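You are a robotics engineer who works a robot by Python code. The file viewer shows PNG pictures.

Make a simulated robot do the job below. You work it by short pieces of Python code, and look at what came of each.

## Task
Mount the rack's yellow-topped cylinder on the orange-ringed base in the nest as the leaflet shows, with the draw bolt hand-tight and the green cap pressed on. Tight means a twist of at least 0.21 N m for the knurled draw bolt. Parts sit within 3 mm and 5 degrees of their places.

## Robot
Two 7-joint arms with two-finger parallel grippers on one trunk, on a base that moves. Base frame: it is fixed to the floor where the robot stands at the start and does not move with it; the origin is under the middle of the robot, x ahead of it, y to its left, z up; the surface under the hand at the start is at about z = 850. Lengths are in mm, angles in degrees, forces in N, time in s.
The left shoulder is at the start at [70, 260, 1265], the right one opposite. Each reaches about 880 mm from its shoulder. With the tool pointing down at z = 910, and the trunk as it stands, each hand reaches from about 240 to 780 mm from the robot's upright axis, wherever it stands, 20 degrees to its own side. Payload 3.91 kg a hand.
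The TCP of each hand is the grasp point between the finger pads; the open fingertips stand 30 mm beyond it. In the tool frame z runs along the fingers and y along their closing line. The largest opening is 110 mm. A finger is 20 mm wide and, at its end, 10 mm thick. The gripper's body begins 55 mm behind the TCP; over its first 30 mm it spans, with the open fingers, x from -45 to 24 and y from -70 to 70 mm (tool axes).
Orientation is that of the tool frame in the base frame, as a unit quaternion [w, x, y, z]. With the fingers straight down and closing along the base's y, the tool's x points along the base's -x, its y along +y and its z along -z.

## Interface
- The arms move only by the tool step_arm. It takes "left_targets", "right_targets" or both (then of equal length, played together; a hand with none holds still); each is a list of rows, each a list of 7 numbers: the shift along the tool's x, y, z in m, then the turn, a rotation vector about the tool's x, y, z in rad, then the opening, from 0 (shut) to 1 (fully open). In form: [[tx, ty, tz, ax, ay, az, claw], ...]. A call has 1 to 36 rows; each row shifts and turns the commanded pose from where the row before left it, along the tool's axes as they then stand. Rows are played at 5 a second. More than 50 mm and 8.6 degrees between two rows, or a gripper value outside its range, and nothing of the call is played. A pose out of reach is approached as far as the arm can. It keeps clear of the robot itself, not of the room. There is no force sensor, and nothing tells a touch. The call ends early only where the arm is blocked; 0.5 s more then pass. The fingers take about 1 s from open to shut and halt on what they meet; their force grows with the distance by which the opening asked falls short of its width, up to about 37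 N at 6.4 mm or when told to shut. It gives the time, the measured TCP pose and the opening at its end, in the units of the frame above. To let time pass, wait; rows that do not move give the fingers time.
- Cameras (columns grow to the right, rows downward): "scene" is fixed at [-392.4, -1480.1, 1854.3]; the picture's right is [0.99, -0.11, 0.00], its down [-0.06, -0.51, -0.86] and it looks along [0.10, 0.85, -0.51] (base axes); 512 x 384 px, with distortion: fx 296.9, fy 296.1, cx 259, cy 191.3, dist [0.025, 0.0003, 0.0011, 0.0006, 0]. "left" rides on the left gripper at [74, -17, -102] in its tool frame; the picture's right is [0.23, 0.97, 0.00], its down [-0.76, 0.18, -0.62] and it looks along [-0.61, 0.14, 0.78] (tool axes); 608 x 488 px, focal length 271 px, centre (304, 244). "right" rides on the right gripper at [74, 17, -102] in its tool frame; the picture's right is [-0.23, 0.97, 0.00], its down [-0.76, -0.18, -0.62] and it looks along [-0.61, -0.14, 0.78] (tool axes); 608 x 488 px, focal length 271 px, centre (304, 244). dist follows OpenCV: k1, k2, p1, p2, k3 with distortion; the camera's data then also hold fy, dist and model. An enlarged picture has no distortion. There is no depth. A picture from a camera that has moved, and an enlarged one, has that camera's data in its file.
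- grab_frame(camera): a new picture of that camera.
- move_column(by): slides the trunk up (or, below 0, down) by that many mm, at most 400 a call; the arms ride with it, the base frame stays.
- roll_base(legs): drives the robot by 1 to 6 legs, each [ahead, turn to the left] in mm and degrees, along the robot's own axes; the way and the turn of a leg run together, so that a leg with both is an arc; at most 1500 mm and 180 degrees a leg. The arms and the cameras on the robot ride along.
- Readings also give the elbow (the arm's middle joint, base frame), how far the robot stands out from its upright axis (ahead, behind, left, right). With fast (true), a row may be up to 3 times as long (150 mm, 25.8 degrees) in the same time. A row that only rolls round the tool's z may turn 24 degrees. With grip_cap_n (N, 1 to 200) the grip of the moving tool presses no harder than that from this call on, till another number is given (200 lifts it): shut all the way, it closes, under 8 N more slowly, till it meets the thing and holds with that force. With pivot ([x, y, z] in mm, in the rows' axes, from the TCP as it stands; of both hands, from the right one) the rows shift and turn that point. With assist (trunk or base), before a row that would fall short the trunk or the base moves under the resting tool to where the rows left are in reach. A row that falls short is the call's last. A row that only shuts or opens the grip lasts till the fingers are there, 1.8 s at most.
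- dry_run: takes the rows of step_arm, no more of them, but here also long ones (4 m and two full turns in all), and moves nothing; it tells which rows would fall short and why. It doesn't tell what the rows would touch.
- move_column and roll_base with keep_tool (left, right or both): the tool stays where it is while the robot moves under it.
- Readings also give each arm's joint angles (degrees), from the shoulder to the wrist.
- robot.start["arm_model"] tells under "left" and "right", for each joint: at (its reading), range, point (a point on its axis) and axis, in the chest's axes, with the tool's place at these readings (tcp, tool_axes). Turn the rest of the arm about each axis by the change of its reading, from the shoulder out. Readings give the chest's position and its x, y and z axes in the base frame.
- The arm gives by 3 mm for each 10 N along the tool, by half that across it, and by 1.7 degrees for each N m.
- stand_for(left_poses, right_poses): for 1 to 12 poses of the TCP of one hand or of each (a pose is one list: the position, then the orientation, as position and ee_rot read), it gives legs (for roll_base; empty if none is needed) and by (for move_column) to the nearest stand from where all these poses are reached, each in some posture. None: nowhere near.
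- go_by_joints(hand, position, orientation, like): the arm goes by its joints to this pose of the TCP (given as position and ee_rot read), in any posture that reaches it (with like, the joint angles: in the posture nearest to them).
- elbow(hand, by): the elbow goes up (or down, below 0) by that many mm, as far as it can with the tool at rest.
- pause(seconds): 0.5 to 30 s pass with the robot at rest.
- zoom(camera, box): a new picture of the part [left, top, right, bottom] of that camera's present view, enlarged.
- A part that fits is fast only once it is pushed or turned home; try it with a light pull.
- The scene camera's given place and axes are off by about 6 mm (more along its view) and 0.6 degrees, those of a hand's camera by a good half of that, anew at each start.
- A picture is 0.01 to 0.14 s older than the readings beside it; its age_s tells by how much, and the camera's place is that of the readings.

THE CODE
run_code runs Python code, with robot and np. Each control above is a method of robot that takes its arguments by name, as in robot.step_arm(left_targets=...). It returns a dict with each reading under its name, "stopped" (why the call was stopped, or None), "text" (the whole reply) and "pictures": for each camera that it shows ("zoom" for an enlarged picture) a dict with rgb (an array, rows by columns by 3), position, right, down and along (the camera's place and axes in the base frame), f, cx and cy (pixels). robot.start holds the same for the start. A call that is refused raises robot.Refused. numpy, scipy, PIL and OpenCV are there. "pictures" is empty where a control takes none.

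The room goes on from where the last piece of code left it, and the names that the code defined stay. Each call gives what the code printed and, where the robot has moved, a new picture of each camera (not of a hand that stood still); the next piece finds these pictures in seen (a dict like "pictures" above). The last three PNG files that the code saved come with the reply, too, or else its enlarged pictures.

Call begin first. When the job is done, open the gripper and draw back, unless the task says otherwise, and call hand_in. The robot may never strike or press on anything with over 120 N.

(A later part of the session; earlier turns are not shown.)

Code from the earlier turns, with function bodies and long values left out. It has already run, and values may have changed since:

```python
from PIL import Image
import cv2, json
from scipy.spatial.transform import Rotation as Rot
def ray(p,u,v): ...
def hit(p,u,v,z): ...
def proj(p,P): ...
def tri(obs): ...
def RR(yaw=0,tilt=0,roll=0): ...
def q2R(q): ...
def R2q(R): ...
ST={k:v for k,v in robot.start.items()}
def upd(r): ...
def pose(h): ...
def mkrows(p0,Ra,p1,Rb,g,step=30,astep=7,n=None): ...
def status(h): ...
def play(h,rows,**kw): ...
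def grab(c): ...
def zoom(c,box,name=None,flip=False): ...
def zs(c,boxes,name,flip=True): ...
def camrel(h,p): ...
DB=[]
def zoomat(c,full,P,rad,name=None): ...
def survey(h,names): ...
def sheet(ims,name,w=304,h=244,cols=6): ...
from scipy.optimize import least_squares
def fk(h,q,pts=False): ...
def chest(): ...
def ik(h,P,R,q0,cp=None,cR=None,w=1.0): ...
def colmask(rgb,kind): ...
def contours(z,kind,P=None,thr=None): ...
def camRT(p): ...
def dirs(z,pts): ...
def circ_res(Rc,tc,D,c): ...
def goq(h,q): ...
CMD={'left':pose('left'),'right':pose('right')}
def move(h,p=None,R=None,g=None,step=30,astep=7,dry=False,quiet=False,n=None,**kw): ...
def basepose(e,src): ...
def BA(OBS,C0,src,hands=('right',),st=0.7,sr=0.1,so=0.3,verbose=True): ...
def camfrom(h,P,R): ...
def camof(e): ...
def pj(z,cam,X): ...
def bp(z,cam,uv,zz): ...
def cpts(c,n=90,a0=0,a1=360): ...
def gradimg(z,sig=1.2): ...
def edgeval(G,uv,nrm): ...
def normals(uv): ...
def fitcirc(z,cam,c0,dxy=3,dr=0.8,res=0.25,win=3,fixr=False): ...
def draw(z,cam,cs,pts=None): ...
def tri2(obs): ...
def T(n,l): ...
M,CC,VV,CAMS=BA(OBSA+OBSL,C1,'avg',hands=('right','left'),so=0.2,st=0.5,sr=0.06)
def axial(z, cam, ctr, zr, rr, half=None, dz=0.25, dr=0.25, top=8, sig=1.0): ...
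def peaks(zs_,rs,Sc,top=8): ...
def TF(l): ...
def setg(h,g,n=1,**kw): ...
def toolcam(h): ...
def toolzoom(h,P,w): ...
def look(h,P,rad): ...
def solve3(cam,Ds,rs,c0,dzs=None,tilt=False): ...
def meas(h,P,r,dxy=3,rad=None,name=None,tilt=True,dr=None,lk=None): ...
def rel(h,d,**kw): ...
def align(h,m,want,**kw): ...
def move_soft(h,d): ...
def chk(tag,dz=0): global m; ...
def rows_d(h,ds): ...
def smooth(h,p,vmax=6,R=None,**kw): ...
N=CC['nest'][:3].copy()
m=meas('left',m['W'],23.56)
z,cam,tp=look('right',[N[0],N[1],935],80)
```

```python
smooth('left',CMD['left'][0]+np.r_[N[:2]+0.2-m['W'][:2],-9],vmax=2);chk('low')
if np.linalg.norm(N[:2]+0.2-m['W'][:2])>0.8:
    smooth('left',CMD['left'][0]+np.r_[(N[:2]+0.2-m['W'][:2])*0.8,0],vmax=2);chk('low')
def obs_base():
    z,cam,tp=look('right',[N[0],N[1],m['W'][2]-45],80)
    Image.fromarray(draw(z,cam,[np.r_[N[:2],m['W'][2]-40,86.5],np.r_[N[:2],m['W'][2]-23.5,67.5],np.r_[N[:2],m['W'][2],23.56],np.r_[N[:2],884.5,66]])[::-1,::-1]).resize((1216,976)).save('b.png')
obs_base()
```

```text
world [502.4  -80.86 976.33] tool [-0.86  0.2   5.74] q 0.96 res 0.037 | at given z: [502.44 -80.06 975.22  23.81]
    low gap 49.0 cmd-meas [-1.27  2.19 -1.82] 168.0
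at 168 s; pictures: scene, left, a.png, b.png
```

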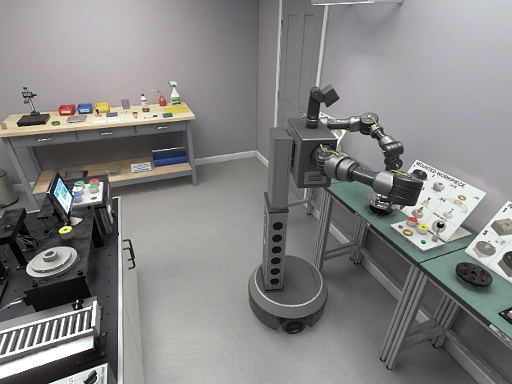

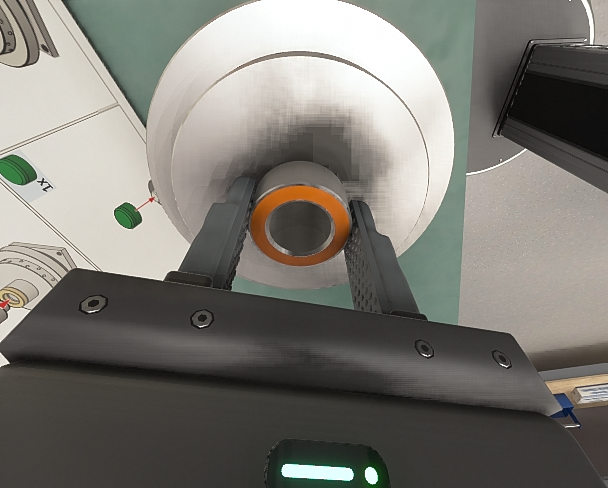

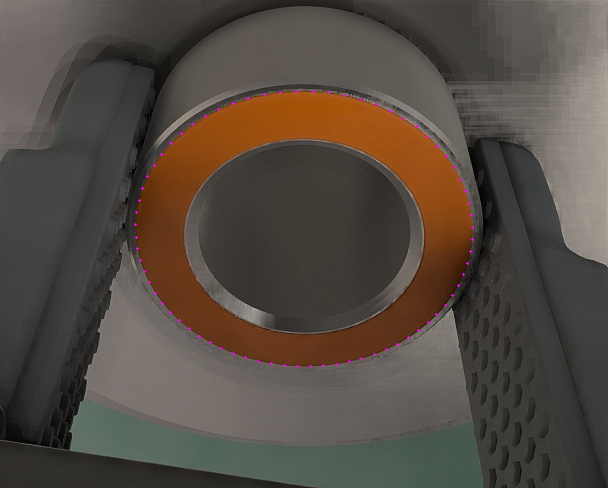

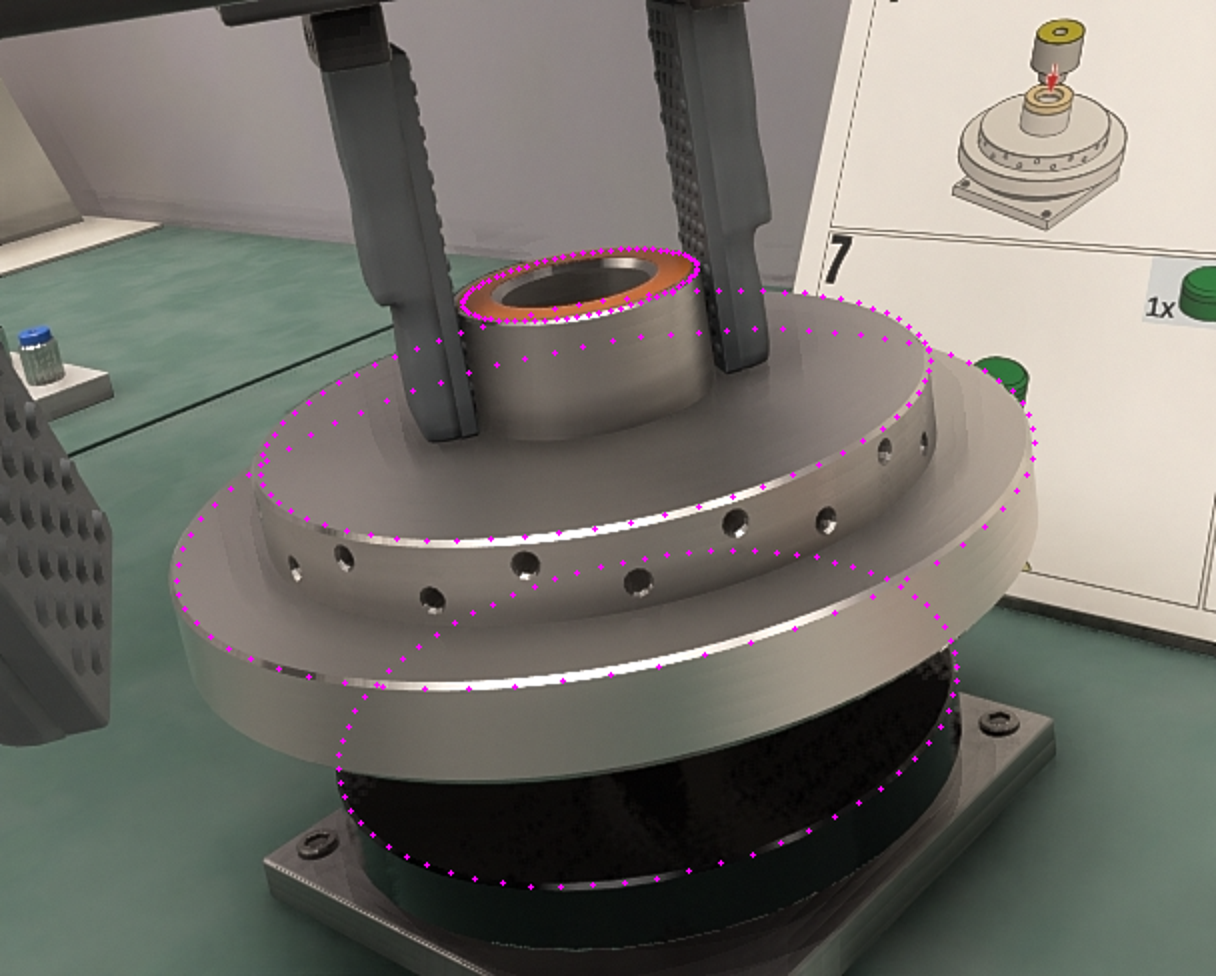

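```python
for k in range(10):
    move_soft('left',[0,0,-4]);chk(k)
    d=CMD['left'][0]-m['tp'][0]
    if d[2]<-6: break
status('left');obs_base()
```

```text
world [501.77 -80.29 973.35] tool [-0.9   0.22  5.77] q 0.94 res 0.032 | at given z: [501.8  -79.8  972.67  23.71]
    0 gap 49.0 cmd-meas [-0.64  1.66 -2.87] 170.0
world [502.43 -80.46 968.61] tool [-0.9   0.21  5.79] q 0.93 res 0.037 | at given z: [502.45 -79.9  967.83  23.73]
    1 gap 49.0 cmd-meas [-1.3   1.83 -2.16] 171.5
world [502.45 -81.03 965.09] tool [-0.88  0.21  5.77] q 0.96 res 0.037 | at given z: [502.49 -80.19 963.91  23.82]
    2 gap 49.0 cmd-meas [-1.32  2.37 -2.61] 172.9
world [502.58 -80.21 961.48] tool [-0.87  0.21  5.75] q 0.94 res 0.028 | at given z: [502.62 -79.54 960.54  23.77]
    3 gap 49.0 cmd-meas [-1.46  1.55 -2.98] 174.3
world [501.75 -79.86 957.19] tool [-0.95  0.24  5.88] q 0.89 res 0.036 | at given z: [501.75 -79.77 957.05  23.59]
    4 gap 49.0 cmd-meas [-0.63  1.25 -2.83] 176.3
world [501.68 -79.71 952.88] tool [-1.    0.22  5.95] q 0.94 res 0.035 | at given z: [501.72 -79.1  952.02  23.75]
    5 gap 49.0 cmd-meas [-0.53  1.14 -2.59] 177.7
world [501.71 -80.11 949.73] tool [-1.02  0.23  5.98] q 0.91 res 0.035 | at given z: [501.72 -79.83 949.35  23.64]
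    6 gap 49.0 cmd-meas [-0.56  1.56 -3.47] 179.1
world [501.96 -80.53 944.76] tool [-1.01  0.22  5.97] q 0.92 res 0.042 | at given z: [501.96 -80.43 944.62  23.59]
    7 gap 49.0 cmd-meas [-0.81  1.99 -2.48] 180.5
world [501.65 -79.95 942.84] tool [-0.95  0.21  5.87] q 0.93 res 0.025 | at given z: [501.66 -79.66 942.43  23.65]
    8 gap 49.0 cmd-meas [-0.49  1.36 -4.47] 181.7
world [502.14 -80.56 943.24] tool [-0.88  0.2   5.87] q 0.98 res 0.035 | at given z: [502.18 -79.91 942.33  23.76]
    9 gap 49.0 cmd-meas [-1.01  1.91 -8.86] 183.0
left p [501.5 -81.3 948.3] yaw 75.2 z [0.0, 0.003, -1.0] gap 49.0 j [96.7, -15.7, -114.6, 72.0, -66.6, 14.0, -105.6] t 183.0 stop None
at 184 s; pictures: scene, left, a.png, b.png
```

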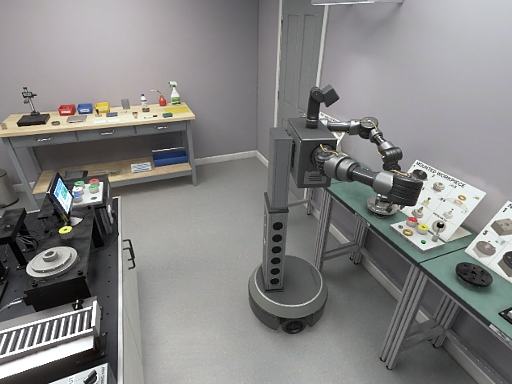

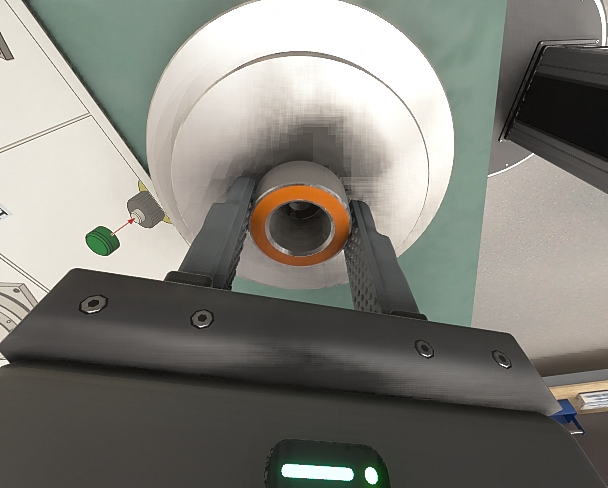

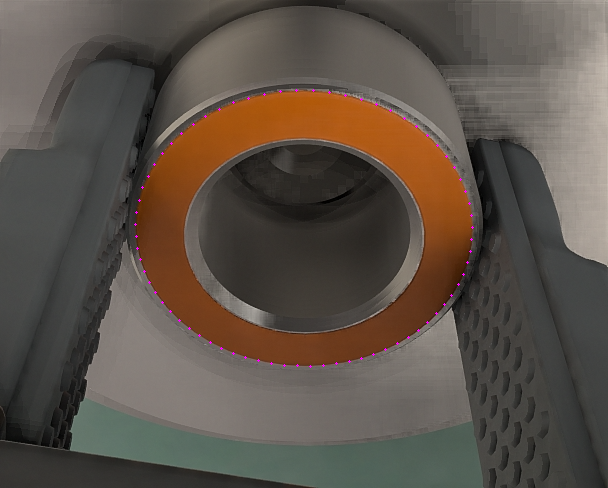

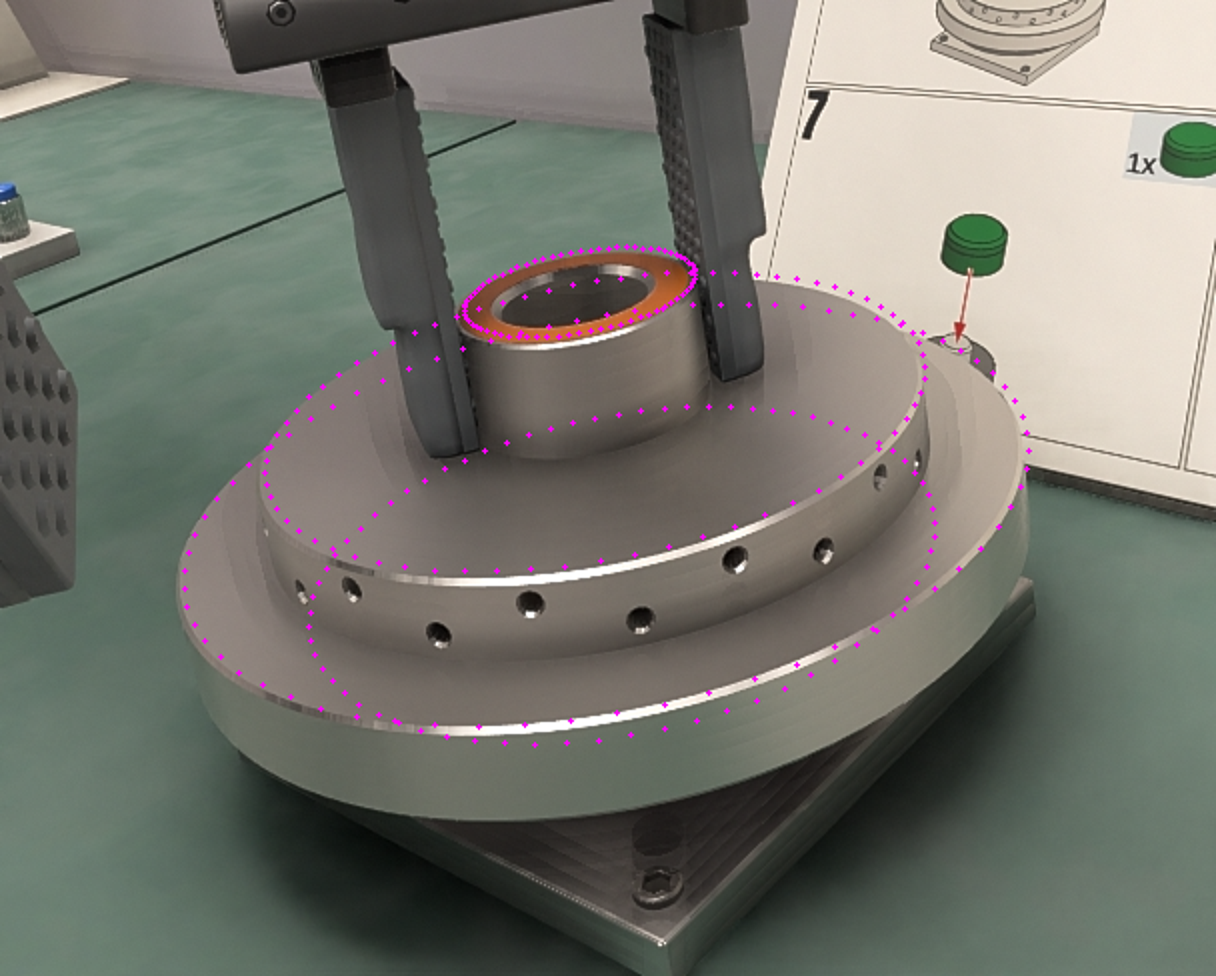

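```python
move_soft('left',[0,0,4])
setg('left',0.7,2);status('left')
rel('left',[0,0,70],step=15)
m=meas('left',[502,-81,942.5],23.56,name='a.png')
mr=meas('right',[502,-81,942],23.56,name='b.png')
```

```text
left p [500.4 -81.2 948.9] yaw 75.1 z [0.0, 0.0, -1.0] gap 77.0 j [96.6, -15.6, -114.7, 72.0, -66.5, 14.0, -105.8] t 185.4 stop None
left p [ 501.1  -78.9 1016.3] yaw 75.1 z [-0.001, 0.002, -1.0] gap 77.1 j [103.9, -14.3, -110.1, 74.8, -70.6, 19.0, -104.9] t 187.6 stop None
   err [-0.    0.68  2.06] [0.09 0.07 0.14]
world [501.24 -79.43 942.96] tool [ 0.7  -0.3  74.34] q 0.84 res 0.034 | at given z: [501.25 -79.24 942.5   23.62] | tilt(deg x,y) [0.16 0.09]
world [501.59 -81.57 943.46] tool [-110.24    4.    182.15] q 0.51 res 0.013 | at given z: [503.31 -78.1  942.    23.86] | tilt(deg x,y) [ 0.   -0.02]
at 189 s; pictures: scene, left, a.png, b.png
```

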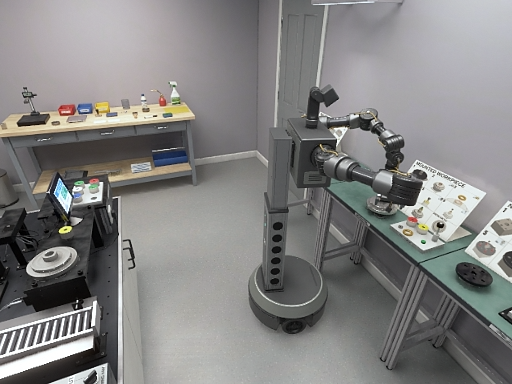

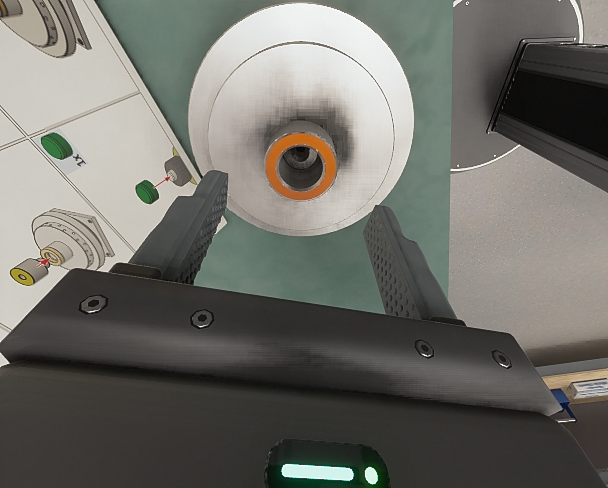

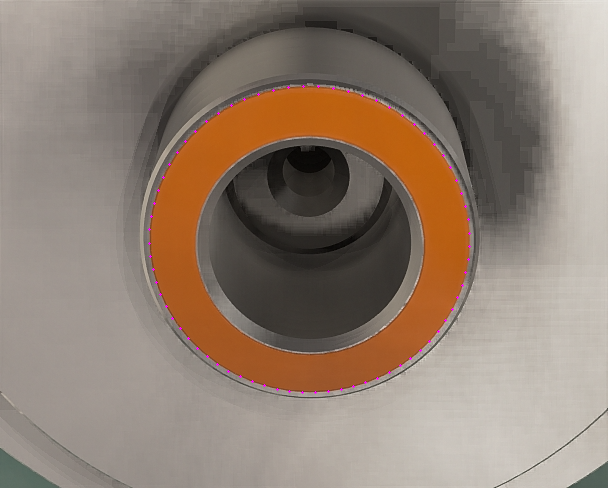

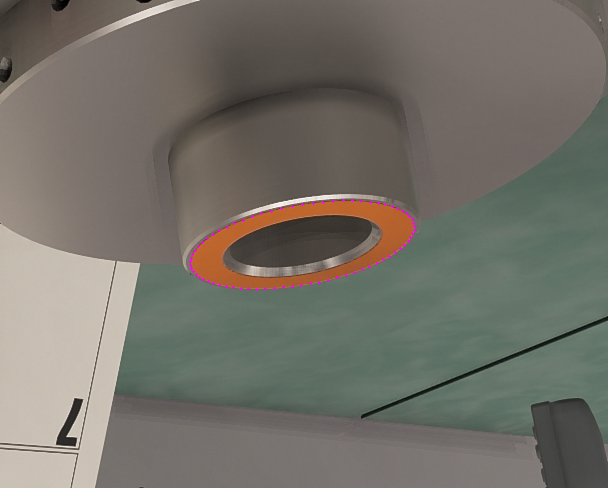

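```python
rel('left',[0,0,50],step=25)
move('left',[440,100,1080],RR(160),g=1.0)
move('left',[440,100,1080],RR(280))
move('left',[450,90,1010],RR(280,42),dry=True)
print(ik('left',[450,90,1010],RR(280,42),ST['left_joint angles']))
RG=CC['ring'][:3]
move('right',[RG[0],RG[1],1000],RR(52),g=0.62)
move('right',[RG[0],RG[1],945],RR(52))
m=meas('right',RG,15.45,rad=30,name='a.png')
```

```text
left p [ 502.6  -80.9 1067.4] yaw 75.1 z [-0.001, 0.002, -1.0] gap 77.1 j [110.6, -14.2, -109.4, 75.4, -71.0, 25.4, -104.5] t 189.4 stop None
   err [ 1.5  -1.32  3.16] [0.09 0.07 0.14]
left p [ 439.    98.2 1083. ] yaw 160.1 z [-0.004, -0.001, -1.0] gap 110.0 j [115.5, 14.6, -107.4, 117.4, -69.1, 17.1, -7.8] t 192.6 stop None
   err [-1.  -1.8  3. ] [-0.07  0.25  0.08]
left p [ 439.2   98.4 1083.3] yaw -79.8 z [-0.003, -0.0, -1.0] gap 110.0 j [115.5, 14.6, -107.4, 117.4, -69.1, 17.1, 112.4] t 196.6 stop None
   err [-0.8 -1.6  3.3] [-0.01  0.16  0.23]
every row is in reach
(array([ 78.79,  42.4 , -86.48, 124.35, -48.84,  -7.96,  85.21]), np.float64(0.001497000235954429), np.float64(19.645611855725406))
right p [ 532.4 -323.1 1000.2] yaw 52.0 z [0.005, 0.003, -1.0] gap 68.9 j [109.5, 38.5, -124.2, 100.7, -65.5, 10.8, 98.1] t 199.1 stop None
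   err [1.7  0.36 0.2 ] [ 0.15 -0.31 -0.05]
right p [ 531.6 -323.8  946.3] yaw 52.0 z [0.005, 0.003, -1.0] gap 68.9 j [102.6, 38.0, -124.7, 98.1, -61.7, 6.0, 96.6] t 200.0 stop None
   err [ 0.9  -0.34  1.3 ] [ 0.15 -0.31 -0.05]
world [ 530.61 -323.2   884.77] tool [ 0.73  0.69 62.28] q 0.72 res 0.037 | at given z: [ 531.02 -322.85  883.64   15.56] | tilt(deg x,y) [-0.13  0.02]
at 201 s; pictures: scene, right, left, a.png
```

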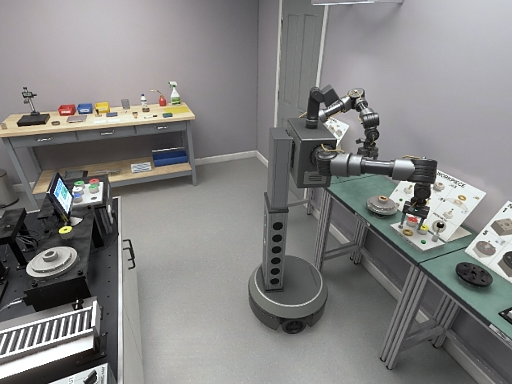

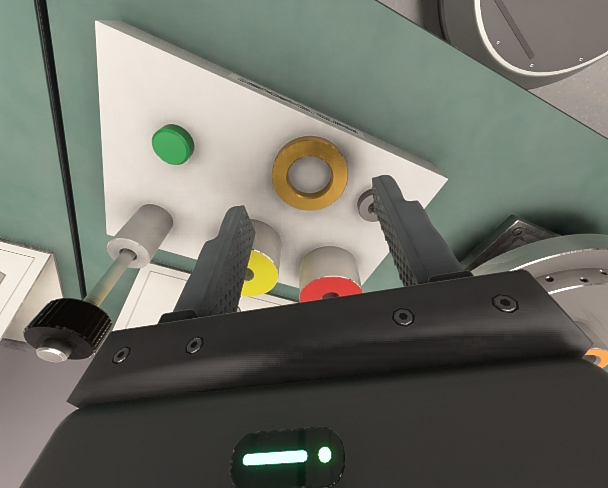

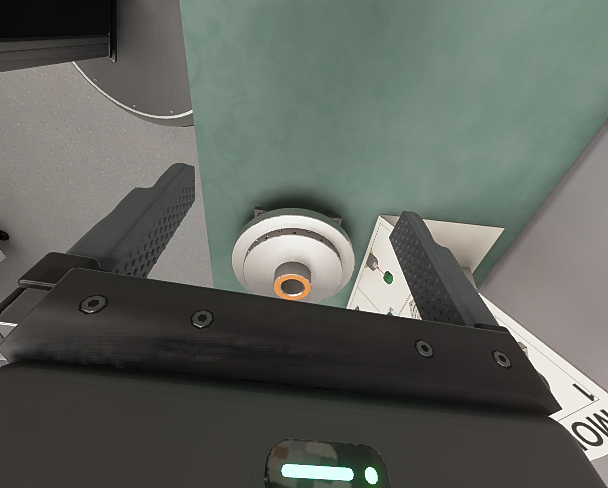

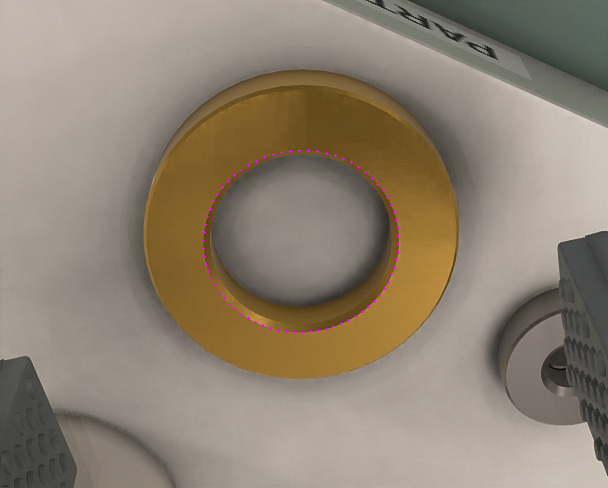

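```python
mo=meas('right',m['W'],24.5,lk=(m['z'],m['cam'],m['tp']))
zs_,rs,Sc=axial(m['z'],m['cam'],mo['W'],(868,888),(24,26),half=70,dr=0.1);print(peaks(zs_,rs,Sc),mo['W'])
k=np.argmin(abs(rs-25));print(np.c_[zs_,Sc[:,k]][::2].T)
move('left',[450,90,1010],RR(280,42))
z,cam,tp=look('left',[502,-81,900],110);Image.fromarray(z['rgb'][::-1,::-1]).save('b.png')
```

```text
world [ 529.6  -324.04  887.01] tool [ 2.    0.97 60.03] q 0.86 res 0.036 | at given z: [ 530.4  -323.34  884.77   24.84] | tilt(deg x,y) [0.4  0.17]
[(880.0, 24.5, 3.7), (887.0, 24.5, 3.52), (873.75, 25.5, 1.71), (868.75, 24.0, 1.65)] [ 529.6  -324.04  887.01]
[[868.   868.5  869.   869.5  870.   870.5  871.   871.5  872.   872.5  873.   873.5  874.   874.5  875.   875.5  876.   876.5  877.   877.5  878.
  878.5  879.   879.5  880.   880.5  881.   881.5  882.   882.5  883.   883.5  884.   884.5  885.   885.5  886.   886.5  887.   887.5 ]
 [  1.43   1.45   1.5    1.57   1.63   1.66   1.64   1.62   1.61   1.61   1.59   1.56   1.55   1.56   1.57   1.58   1.58   1.61   1.66   1.71   1.76
    1.84   1.93   1.98   1.94   2.     2.5    3.13   3.27   2.73   2.35   2.37   2.34   2.28   2.22   2.14   2.06   2.     1.93   1.72]]
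left p [ 450.4   88.1 1012.3] yaw -79.8 z [0.12, -0.658, -0.744] gap 110.0 j [90.0, 41.5, -103.5, 124.5, -36.5, -7.4, 86.7] t 202.4 stop None
   err [ 0.4 -1.9  2.3] [ 0.07 -0.08  0.2 ]
at 203 s; pictures: scene, left, b.png
```

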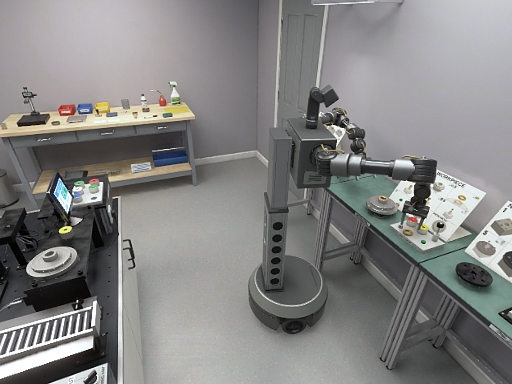

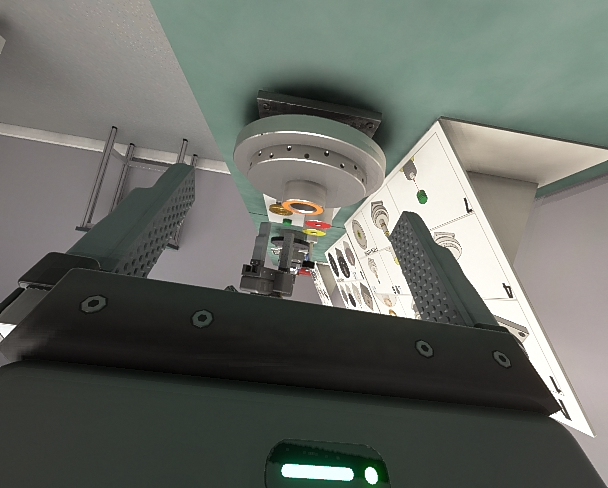

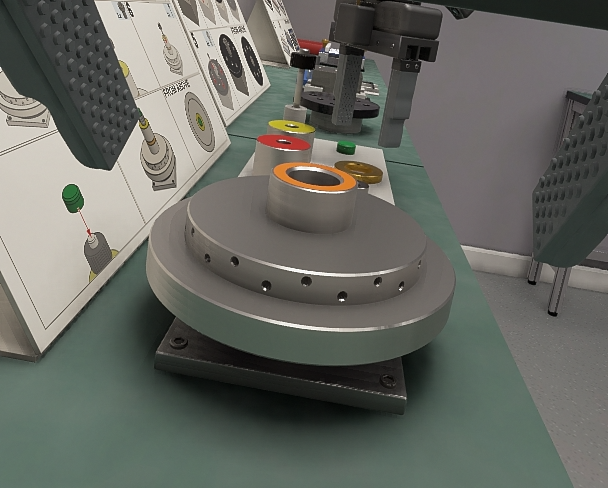

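```python
zs_,rs,Sc=axial(m['z'],m['cam'],m['W'],(868,888),(24,26),half=70,dr=0.1);print(peaks(zs_,rs,Sc),m['W'])
for i in (13,14,0,1):
    zs_,rs,Sc=axial(DB[i]['z']['ring'],CAMS[i],CC['ring'],(868,888),(24.9,25.15),half=60,dr=0.1);print('ring',peaks(zs_,rs,Sc,3))
for i in (13,14,15):
    zs_,rs,Sc=axial(DB[i]['z']['bush'],CAMS[i],CC['bush'],(868,888),(11.9,12.15),half=60,dr=0.1);print('bush',peaks(zs_,rs,Sc,3))
for i in (0,1,14,15):
    zs_,rs,Sc=axial(DB[i]['z']['cap'],CAMS[i],CC['cap'],(868,888),(10.9,11.15),half=60,dr=0.1);print('cap',peaks(zs_,rs,Sc,4))
for i in (0,1,2,15):
    zs_,rs,Sc=axial(DB[i]['z']['yellow'],CAMS[i],CC['yellow'],(868,912),(24.9,25.15),half=60,dr=0.1);print('yel',peaks(zs_,rs,Sc,3))
```

```text
[(877.0, 24.9, 3.7), (884.25, 24.9, 3.52), (870.5, 25.9, 1.71)] [ 530.61 -323.2   884.77]
ring [(884.25, 24.9, 4.71), (876.0, 25.0, 3.13)]
ring [(884.25, 24.9, 6.53), (876.0, 24.9, 4.47)]
ring [(886.5, 24.9, 6.09), (883.0, 24.9, 4.52), (876.75, 25.1, 4.31)]
ring [(886.5, 24.9, 7.07), (882.75, 24.9, 4.58), (876.25, 25.0, 4.28)]
bush [(884.5, 11.9, 7.43), (876.0, 12.0, 4.64)]
bush [(884.5, 11.9, 8.18), (876.0, 11.9, 4.95)]
bush [(876.75, 12.1, 4.7), (886.75, 11.9, 4.54), (883.5, 12.0, 4.12)]
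cap [(875.75, 10.9, 6.63), (885.25, 11.0, 3.57), (882.5, 11.1, 1.55)]
cap [(876.0, 11.0, 6.15), (885.5, 11.0, 3.93)]
cap [(875.75, 10.9, 7.29), (885.0, 10.9, 4.4), (882.5, 11.1, 2.2), (878.25, 10.9, 1.66)]
cap [(876.0, 11.0, 6.9), (885.5, 11.1, 3.62), (882.5, 11.1, 1.72)]
yel [(911.75, 24.9, 5.37), (878.25, 24.9, 2.93), (874.5, 24.9, 2.48)]
yel [(911.75, 24.9, 5.52), (878.25, 24.9, 3.09), (874.5, 25.1, 2.55)]
yel [(911.75, 24.9, 5.51), (910.0, 24.9, 4.25), (878.25, 24.9, 3.14)]
yel [(911.5, 24.9, 5.55), (878.5, 24.9, 2.92), (874.25, 24.9, 2.65)]
at 203 s; pictures: none, as the robot has not moved
```

```python
align('right',m,[0,0,30],step=10)
m=meas('right',m['W'],15.45,rad=30)
align('right',m,[0,0,22.3],step=4)
m=meas('right',m['W'],15.45,rad=30,name='a.png')
```

```text
shift [ -0.82  -0.05 -32.28]
right p [ 531.3 -321.9  913.1] yaw 52.0 z [0.005, -0.002, -1.0] gap 68.9 j [99.5, 36.8, -126.4, 96.3, -58.6, 4.0, 96.3] t 204.7 stop None
   err [1.42 1.61 0.38] [-0.11 -0.31 -0.05]
world [ 531.96 -322.76  881.54] tool [-0.63 -0.89 31.44] q 0.51 res 0.040 | at given z: [ 530.49 -323.96  884.77   15.08] | tilt(deg x,y) [0.81 0.2 ]
shift [ 1.14 -0.07 -9.13]
right p [ 532.5 -323.1  904.1] yaw 51.8 z [0.005, -0.002, -1.0] gap 68.9 j [98.3, 36.5, -126.5, 95.2, -58.0, 3.6, 95.7] t 206.2 stop None
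   err [1.48 0.48 0.51] [-0.11 -0.31 -0.15]
world [ 531.89 -322.47  882.21] tool [-0.08  0.49 22.32] q 0.52 res 0.038 | at given z: [ 532.19 -322.18  881.54   15.54] | tilt(deg x,y) [0.7  0.26]
at 207 s; pictures: scene, right, a.png
```

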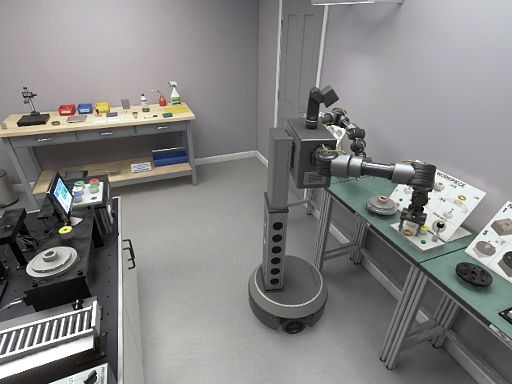

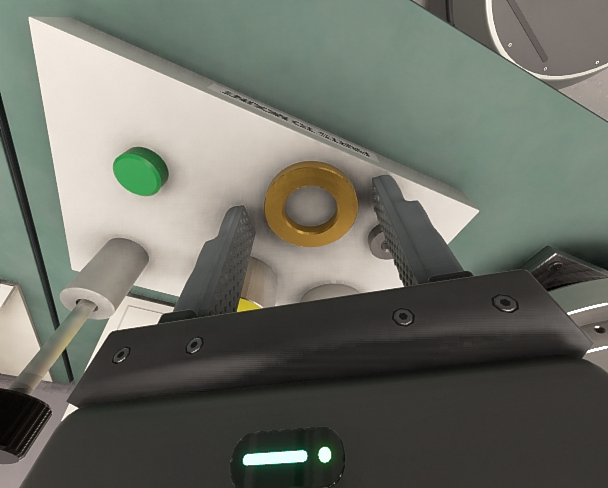

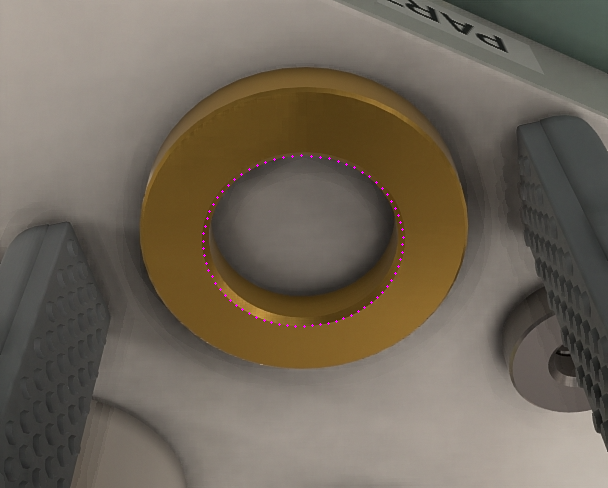

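```python
def arcs_pts(cam,ctr,model,ax=None):
    a=np.arctan2(cam[1][1]-ctr[1],cam[1][0]-ctr[0]);out=[]
    for r,dz,side,half in model:
        n=max(12,int(half/3))
        t=a+(np.pi if side=='far' else 0)+np.radians(np.linspace(-half,half,n))
        f=lambda t:np.c_[r*np.cos(t),r*np.sin(t),np.full(n,dz)]
        out.append((f(t),f(t+0.01)))
    X=np.vstack([o[0] for o in out]);Y=np.vstack([o[1] for o in out]);return X,Y
def fitmodel(z,cam,c0,model,dxy=2.5,dz=3,res=0.4,fixz=False,tilt=False):
    c0=np.array(c0[:3],float);X,Y=arcs_pts(cam,c0,model)
    uv=pj(z,cam,X+c0);d=pj(z,cam,Y+c0)-uv;nr=np.c_[d[:,1],-d[:,0]];nr/=np.linalg.norm(nr,axis=1)[:,None]
    G=gradimg(z,2.0);off=np.arange(-dxy,dxy+1e-6,res);OX,OY=[a.ravel() for a in np.meshgrid(off,off)];best=(-1,None)
    v=c0-cam[1];v=v/abs(v[2])
    for oz in ([0] if fixz else np.arange(-dz,dz+1e-6,0.75)):
        Cs=c0+np.c_[OX,OY,0*OX]+v*oz
        U=pj(z,cam,(X[None]+Cs[:,None]).reshape(-1,3)).reshape(len(Cs),len(X),2)
        sc=np.sqrt(edgeval(G,U,nr[None])).mean(1);k=sc.argmax()
        if sc[k]>best[0]: best=(sc[k],Cs[k])
    x=np.r_[best[1],0,0];G=gradimg(z,1.0)
    def W(x): return (Rot.from_rotvec([x[3],x[4],0]).apply(X) if tilt else X)+x[:3]
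    free=[0,1]+([] if fixz else [2])+([3,4] if tilt else [])
    for win in (4,3,2):
        uv=pj(z,cam,W(x));s=np.arange(-win,win+.01,0.25)
        U=uv[:,None]+nr[:,None]*s[None,:,None];ev=edgeval(G,U,nr[:,None]);k=ev.argmax(1)
        ok=(k>0)&(k<len(s)-1)&(ev.max(1)>1.5);pts=U[np.arange(len(X)),k]
        def f(y):
            xx=x.copy();xx[free]=y;return ((pj(z,cam,W(xx))-pts)*nr).sum(1)[ok]
        o=least_squares(f,x[free],loss='cauchy',f_scale=0.6,x_scale=np.array([1,1,1,.02,.02])[free]);x[free]=o.x
    q=(np.abs(o.fun)<1.0).sum()/len(X)
    im=z['rgb'].copy()
    for p in pj(z,cam,W(x)): cv2.circle(im,(int(p[0]),int(p[1])),1,(255,0,255),-1)
    return x[:3],q,im,Rot.from_rotvec([x[3],x[4],0]).apply([0,0,1])
def mm(h,P,model,rad=None,name=None,lk=None,tag='',**kw):
    z,cam,tp=lk or look(h,np.array(P[:3])+[0,0,np.mean([k[1] for k in model])],rad or max(k[0] for k in model)+6)
    W,q,im,ax=fitmodel(z,cam,P,model,**kw)
    out={'W':W,'T':tp[1].T@(W-tp[0]),'q':q,'z':z,'cam':cam,'tp':tp,'im':im,'lk':(z,cam,tp),'ax':ax}
    print(tag,'world %s tool %s q %.2f'%(W,out['T'],q),('tilt %s'%np.degrees(ax[:2])) if kw.get('tilt') else '')
    if name: Image.fromarray(im).save(name)
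    return out
RING=[(25,-7.6,'near',55),(24.55,0,'far',55),(25,-0.45,'near',80),(14.45,-7.2,'far',45)]
RING=[(25,-7.6,'near',55),(24.55,0,'far',55),(24.55,0,'near',80)]
m=mm('right',[531,-323,884],RING,lk=(m['z'],m['cam'],m['tp']),name='a.png')
```

```text
world [ 529.83 -324.14  885.41] tool [ 2.49  1.06 19.1 ] q 0.84
at 207 s; pictures: a.png
```

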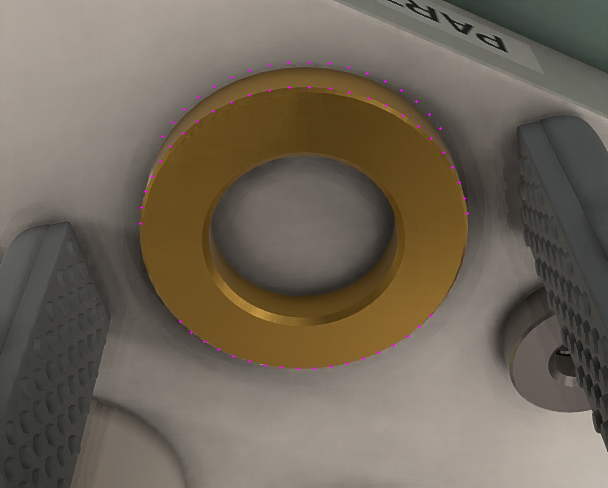

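```python
RING=[(25,-7.5,'near',55),(24.5,0,'far',55),(25,-0.5,'near',85),(15.5,0,'far',70)]
m=mm('right',[531,-323,884],RING,lk=m['lk'],name='a.png')
zs_,rs,Sc=axial(m['z'],m['cam'],m['W'],(868,888),(24.9,25.15),half=50,dr=0.1,dz=0.1);print(peaks(zs_,rs,Sc,3))
z,cam,tp=look('left',[531,-323,890],40);Image.fromarray(z['rgb'][::-1,::-1]).save('b.png')
```

```text
world [ 530.83 -323.29  883.85] tool [ 1.21  0.81 20.67] q 0.91 
[(876.3, 25.0, 3.83), (883.1, 24.9, 3.2), (884.9, 24.9, 2.4)]
at 207 s; pictures: scene, a.png, b.png
```

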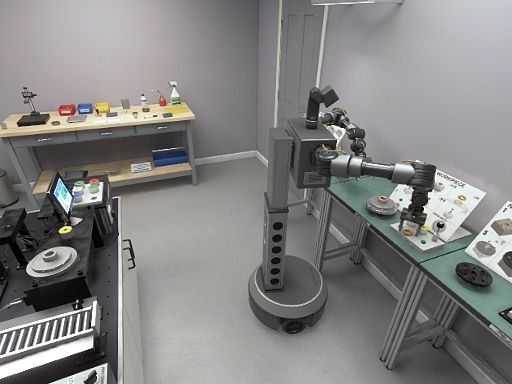

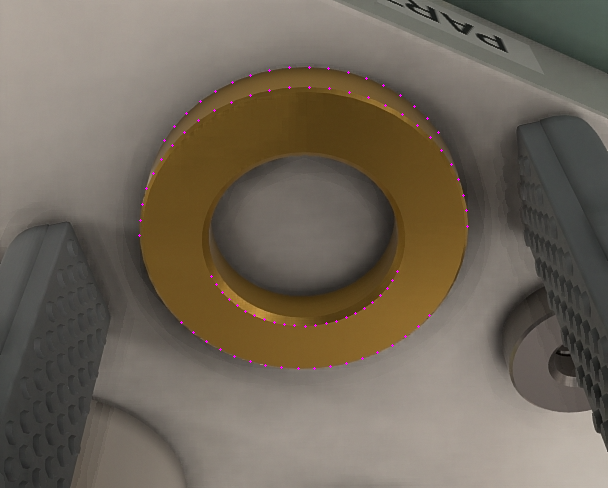

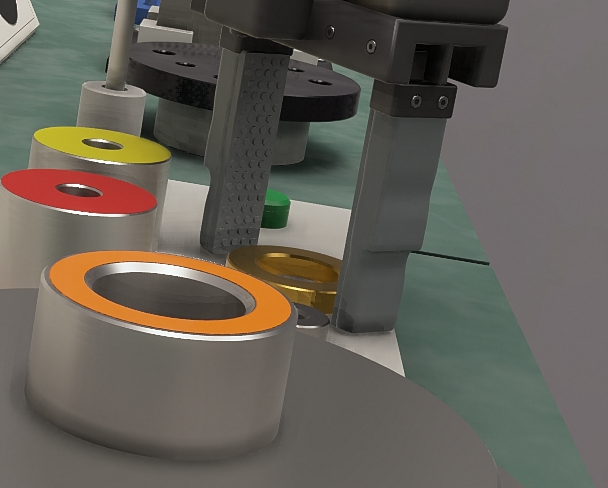

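```python
align('right',m,[0.1,0,21.8])
m=mm('right',m['W'],RING)
setg('right',0.5);setg('right',0.0,3,grip_cap_n=20);status('right')
m=mm('right',m['W'],RING)
rel('right',[0,0,15],step=3)
def held(h,m,model,**kw):
    upd(robot.pause(seconds=0.5));Pt,Rt=pose(h); return mm(h,Pt+Rt@m['T'],model,**kw)
m=held('right',m,RING,name='a.png',tilt=True)
```

```text
shift [-1.33 -0.37  1.12]
right p [ 532.4 -323.4  905.9] yaw 52.0 z [0.005, -0.002, -1.0] gap 68.9 j [98.4, 36.7, -126.5, 95.6, -58.1, 3.5, 95.8] t 207.8 stop None
   err [2.71 0.55 1.19] [-0.11 -0.31 -0.05]
 world [ 530.73 -323.14  883.75] tool [-0.18  0.37 21.78] q 0.94 
right p [ 532.1 -324.   905.8] yaw 52.0 z [0.005, -0.002, -1.0] gap 48.9 j [98.5, 36.7, -126.4, 95.5, -58.2, 3.6, 95.7] t 210.3 stop None
 world [ 531.57 -324.09  883.84] tool [-0.02 -0.1  22.56] q 0.92 
right p [ 529.9 -325.5  920.9] yaw 52.0 z [0.005, -0.002, -1.0] gap 48.9 j [100.1, 37.4, -125.8, 97.2, -59.6, 4.1, 96.5] t 212.2 stop None
   err [ 0.21 -1.55  1.19] [-0.11 -0.31 -0.05]
 world [ 529.49 -324.36  898.02] tool [-0.04 -0.11 22.63] q 0.95 tilt [ 0.03 -0.13]
at 213 s; pictures: scene, right, a.png
```

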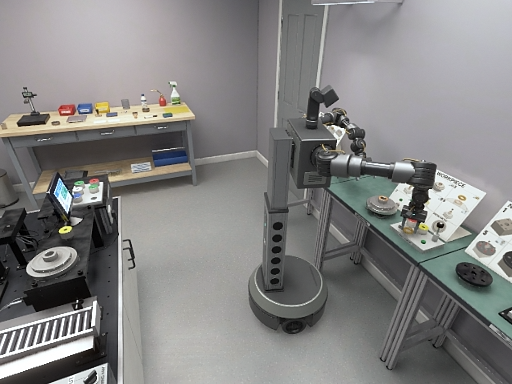

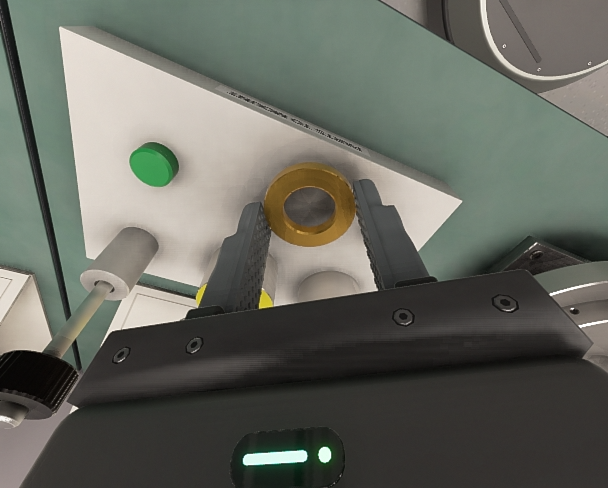

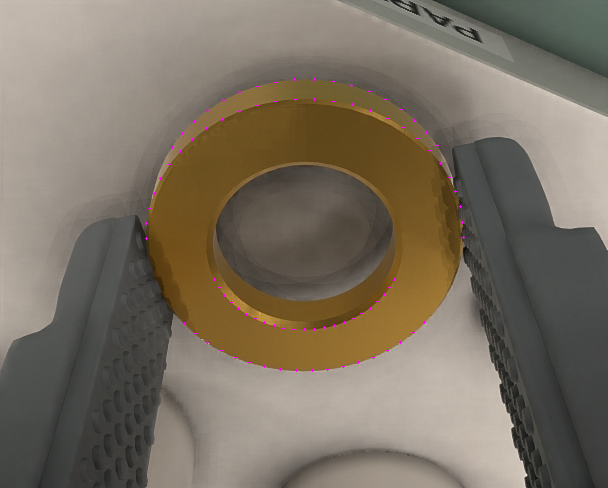

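```python
H=np.array([501.8,-81.5,942.8])
rel('right',[0,0,85],step=15)
move('right',[H[0],H[1],1000],step=20)
m=held('right',m,RING,name='a.png',tilt=True)
HUB=[(23.56,0,'near',100),(16.5,0,'near',60)]
mh=mm('right',H,HUB,rad=45,name='b.png')
print('ring-hub',m['W']-mh['W'])
```

```text
right p [ 528.5 -322.4 1006.8] yaw 52.0 z [0.005, -0.002, -1.0] gap 48.9 j [110.0, 38.8, -123.5, 101.4, -66.8, 10.9, 98.4] t 214.9 stop None
   err [-1.19  1.55  2.09] [-0.11 -0.31 -0.05]
right p [502.2 -77.5 999.7] yaw 52.0 z [0.006, -0.004, -1.0] gap 48.9 j [104.5, 9.0, -113.3, 99.8, -67.1, 10.3, 128.0] t 217.9 stop None
   err [ 0.4  4.  -0.3] [-0.21 -0.36 -0.05]
 world [502.06 -77.72 977.4 ] tool [ 0.05 -0.1  22.42] q 0.87 tilt [ 0.12 -0.14]
 world [502.09 -80.04 942.93] tool [ 1.86 -1.37 56.91] q 0.68 
ring-hub [-0.03  2.32 34.48]
at 219 s; pictures: scene, right, a.png, b.png
```

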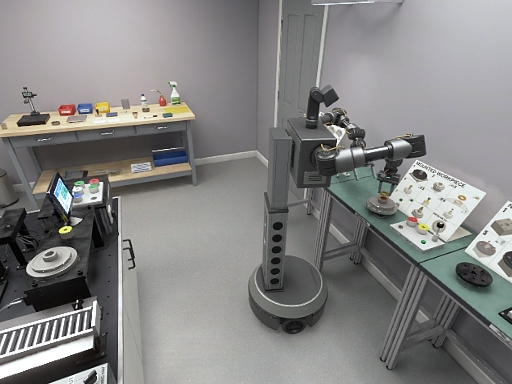

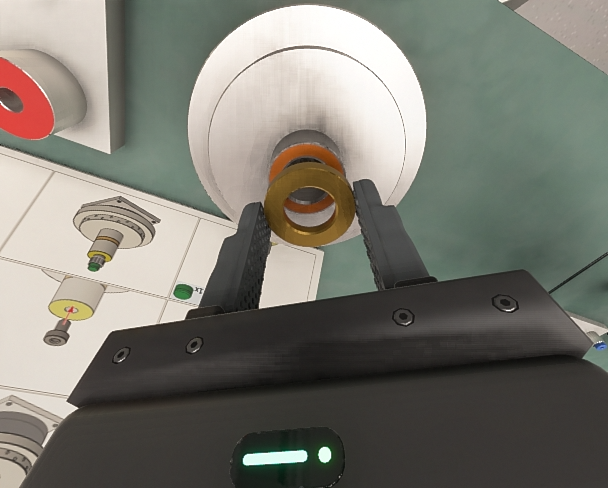

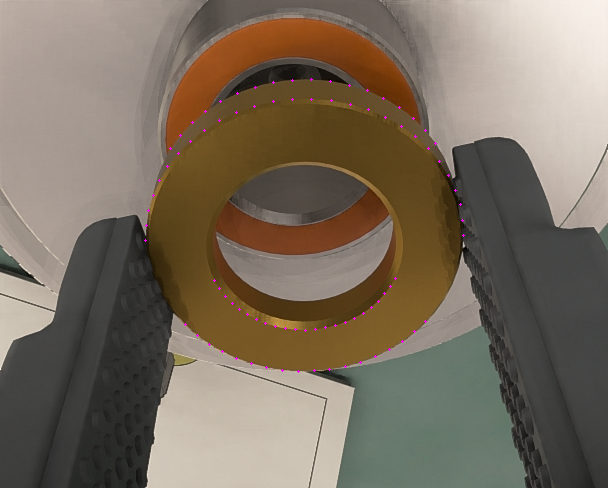

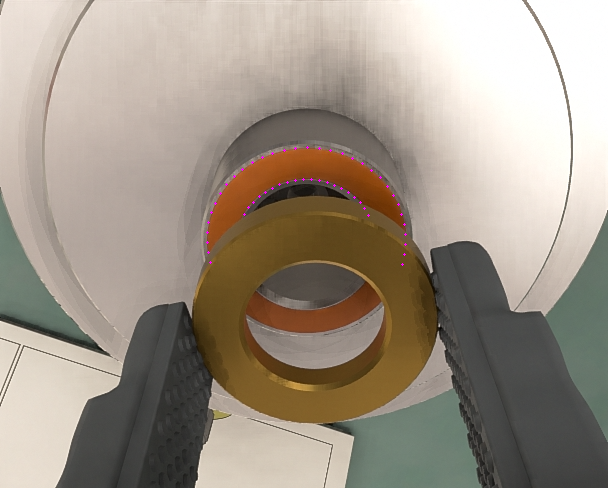

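```python
z,cam,tp=look('right',mh['W']+[0,0,-35],85)
zs_,rs,Sc=axial(z,cam,mh['W'],(895,925),(64,90),dz=0.2,dr=0.1);print([(round(a-mh['W'][2],2),b,c) for a,b,c in peaks(zs_,rs,Sc,6)])
Image.fromarray(z['rgb']).resize((1216,976)).save('a.png')
```

```text
[(np.float64(-38.73), 86.2, 5.69), (np.float64(-23.33), 67.4, 4.58), (np.float64(-26.13), 68.6, 4.19), (np.float64(-19.13), 67.5, 3.84), (np.float64(-33.33), 68.5, 3.34), (np.float64(-38.13), 68.4, 3.13)]
at 220 s; pictures: scene, a.png
```

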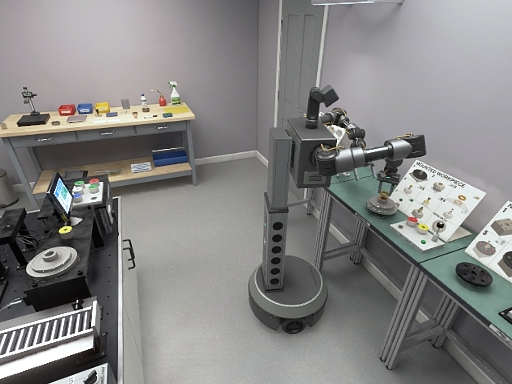

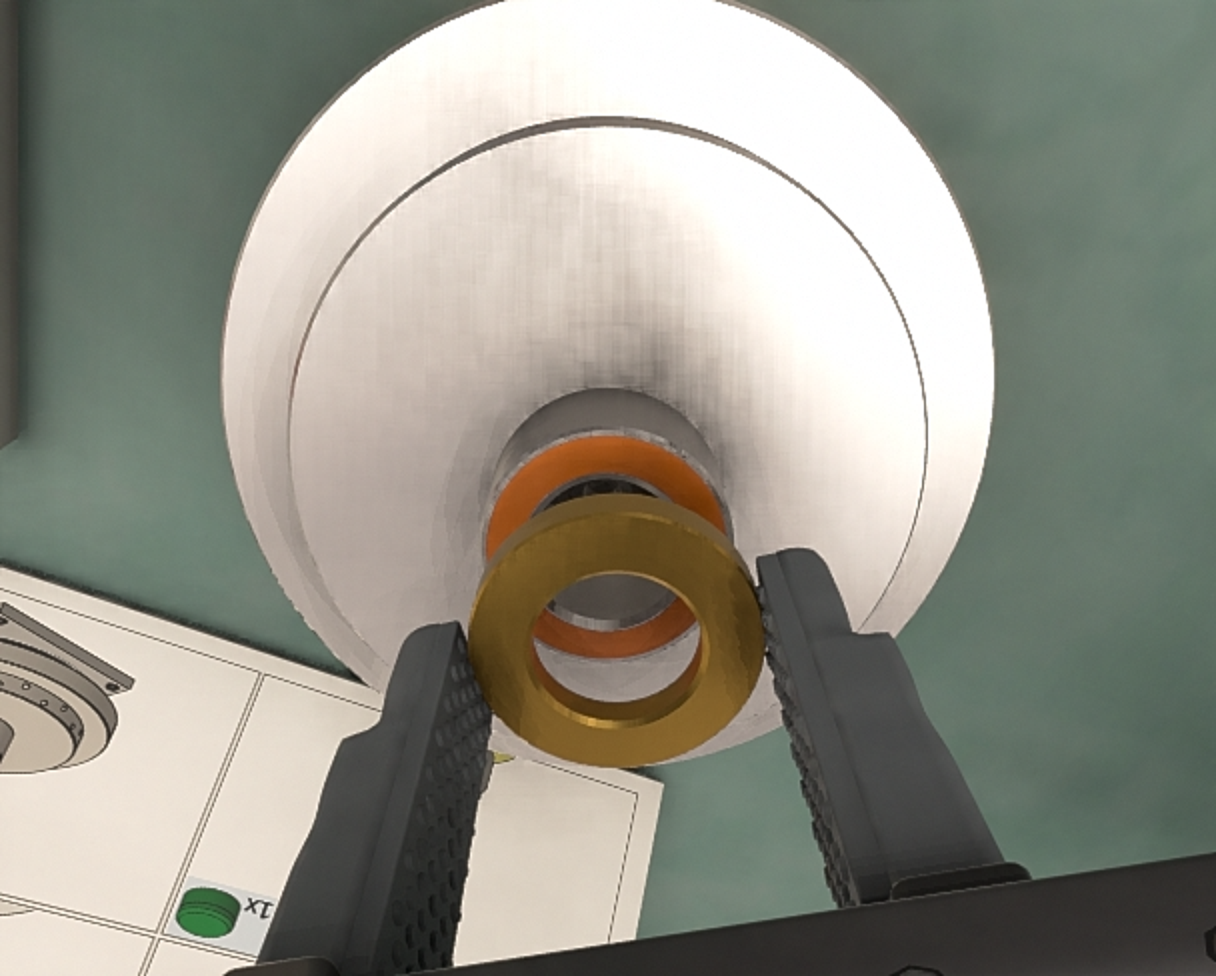

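```python
BASE=[(86.2,-38.75,'near',125),(67.4,-23.3,'near',125)]
def axisfix(h,P,**kw): return mm(h,P,BASE,rad=92,tag='base',**kw)
mb=axisfix('right',mh['W'])
def offs(m,mb): return mb['tp'][1]@(m['T']-mb['T'])
o=offs(m,mb);print(o)
rel('right',[-o[0],-o[1],-(o[2]-8-10)],step=6)
mb=axisfix('right',mb['W']);o=offs(m,mb);print(o)
rel('right',[-o[0],-o[1],-(o[2]-8-3)],step=3)
mb=axisfix('right',mb['W'],name='a.png');o=offs(m,mb);print(o)
z,cam,tp=look('left',H+[0,0,5],35);Image.fromarray(z['rgb'][::-1,::-1]).save('b.png')
```

```text
base world [501.99 -79.96 942.58] tool [ 1.82 -1.22 57.1 ] q 0.94 
[ 0.07  2.1  34.68]
right p [502.9 -82.4 983. ] yaw 52.0 z [0.004, -0.0, -1.0] gap 48.9 j [102.7, 9.4, -114.1, 99.5, -66.4, 8.6, 127.3] t 221.4 stop None
   err [ 1.17  1.2  -0.32] [-0.   -0.26 -0.05]
base world [501.95 -80.46 942.32] tool [-1.25  1.17 40.99] q 0.90 
[ 0.13 -1.79 18.57]
right p [503.  -81.7 975.3] yaw 52.0 z [0.004, -0.0, -1.0] gap 48.9 j [101.8, 9.0, -114.4, 98.8, -66.1, 7.9, 127.0] t 223.0 stop None
   err [ 1.4   0.11 -0.45] [-0.   -0.26 -0.05]
base world [502.04 -81.4  942.66] tool [ 0.28  0.38 33.05] q 0.93 
[ 0.48 -0.1  10.63]
at 224 s; pictures: scene, right, a.png, b.png
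```

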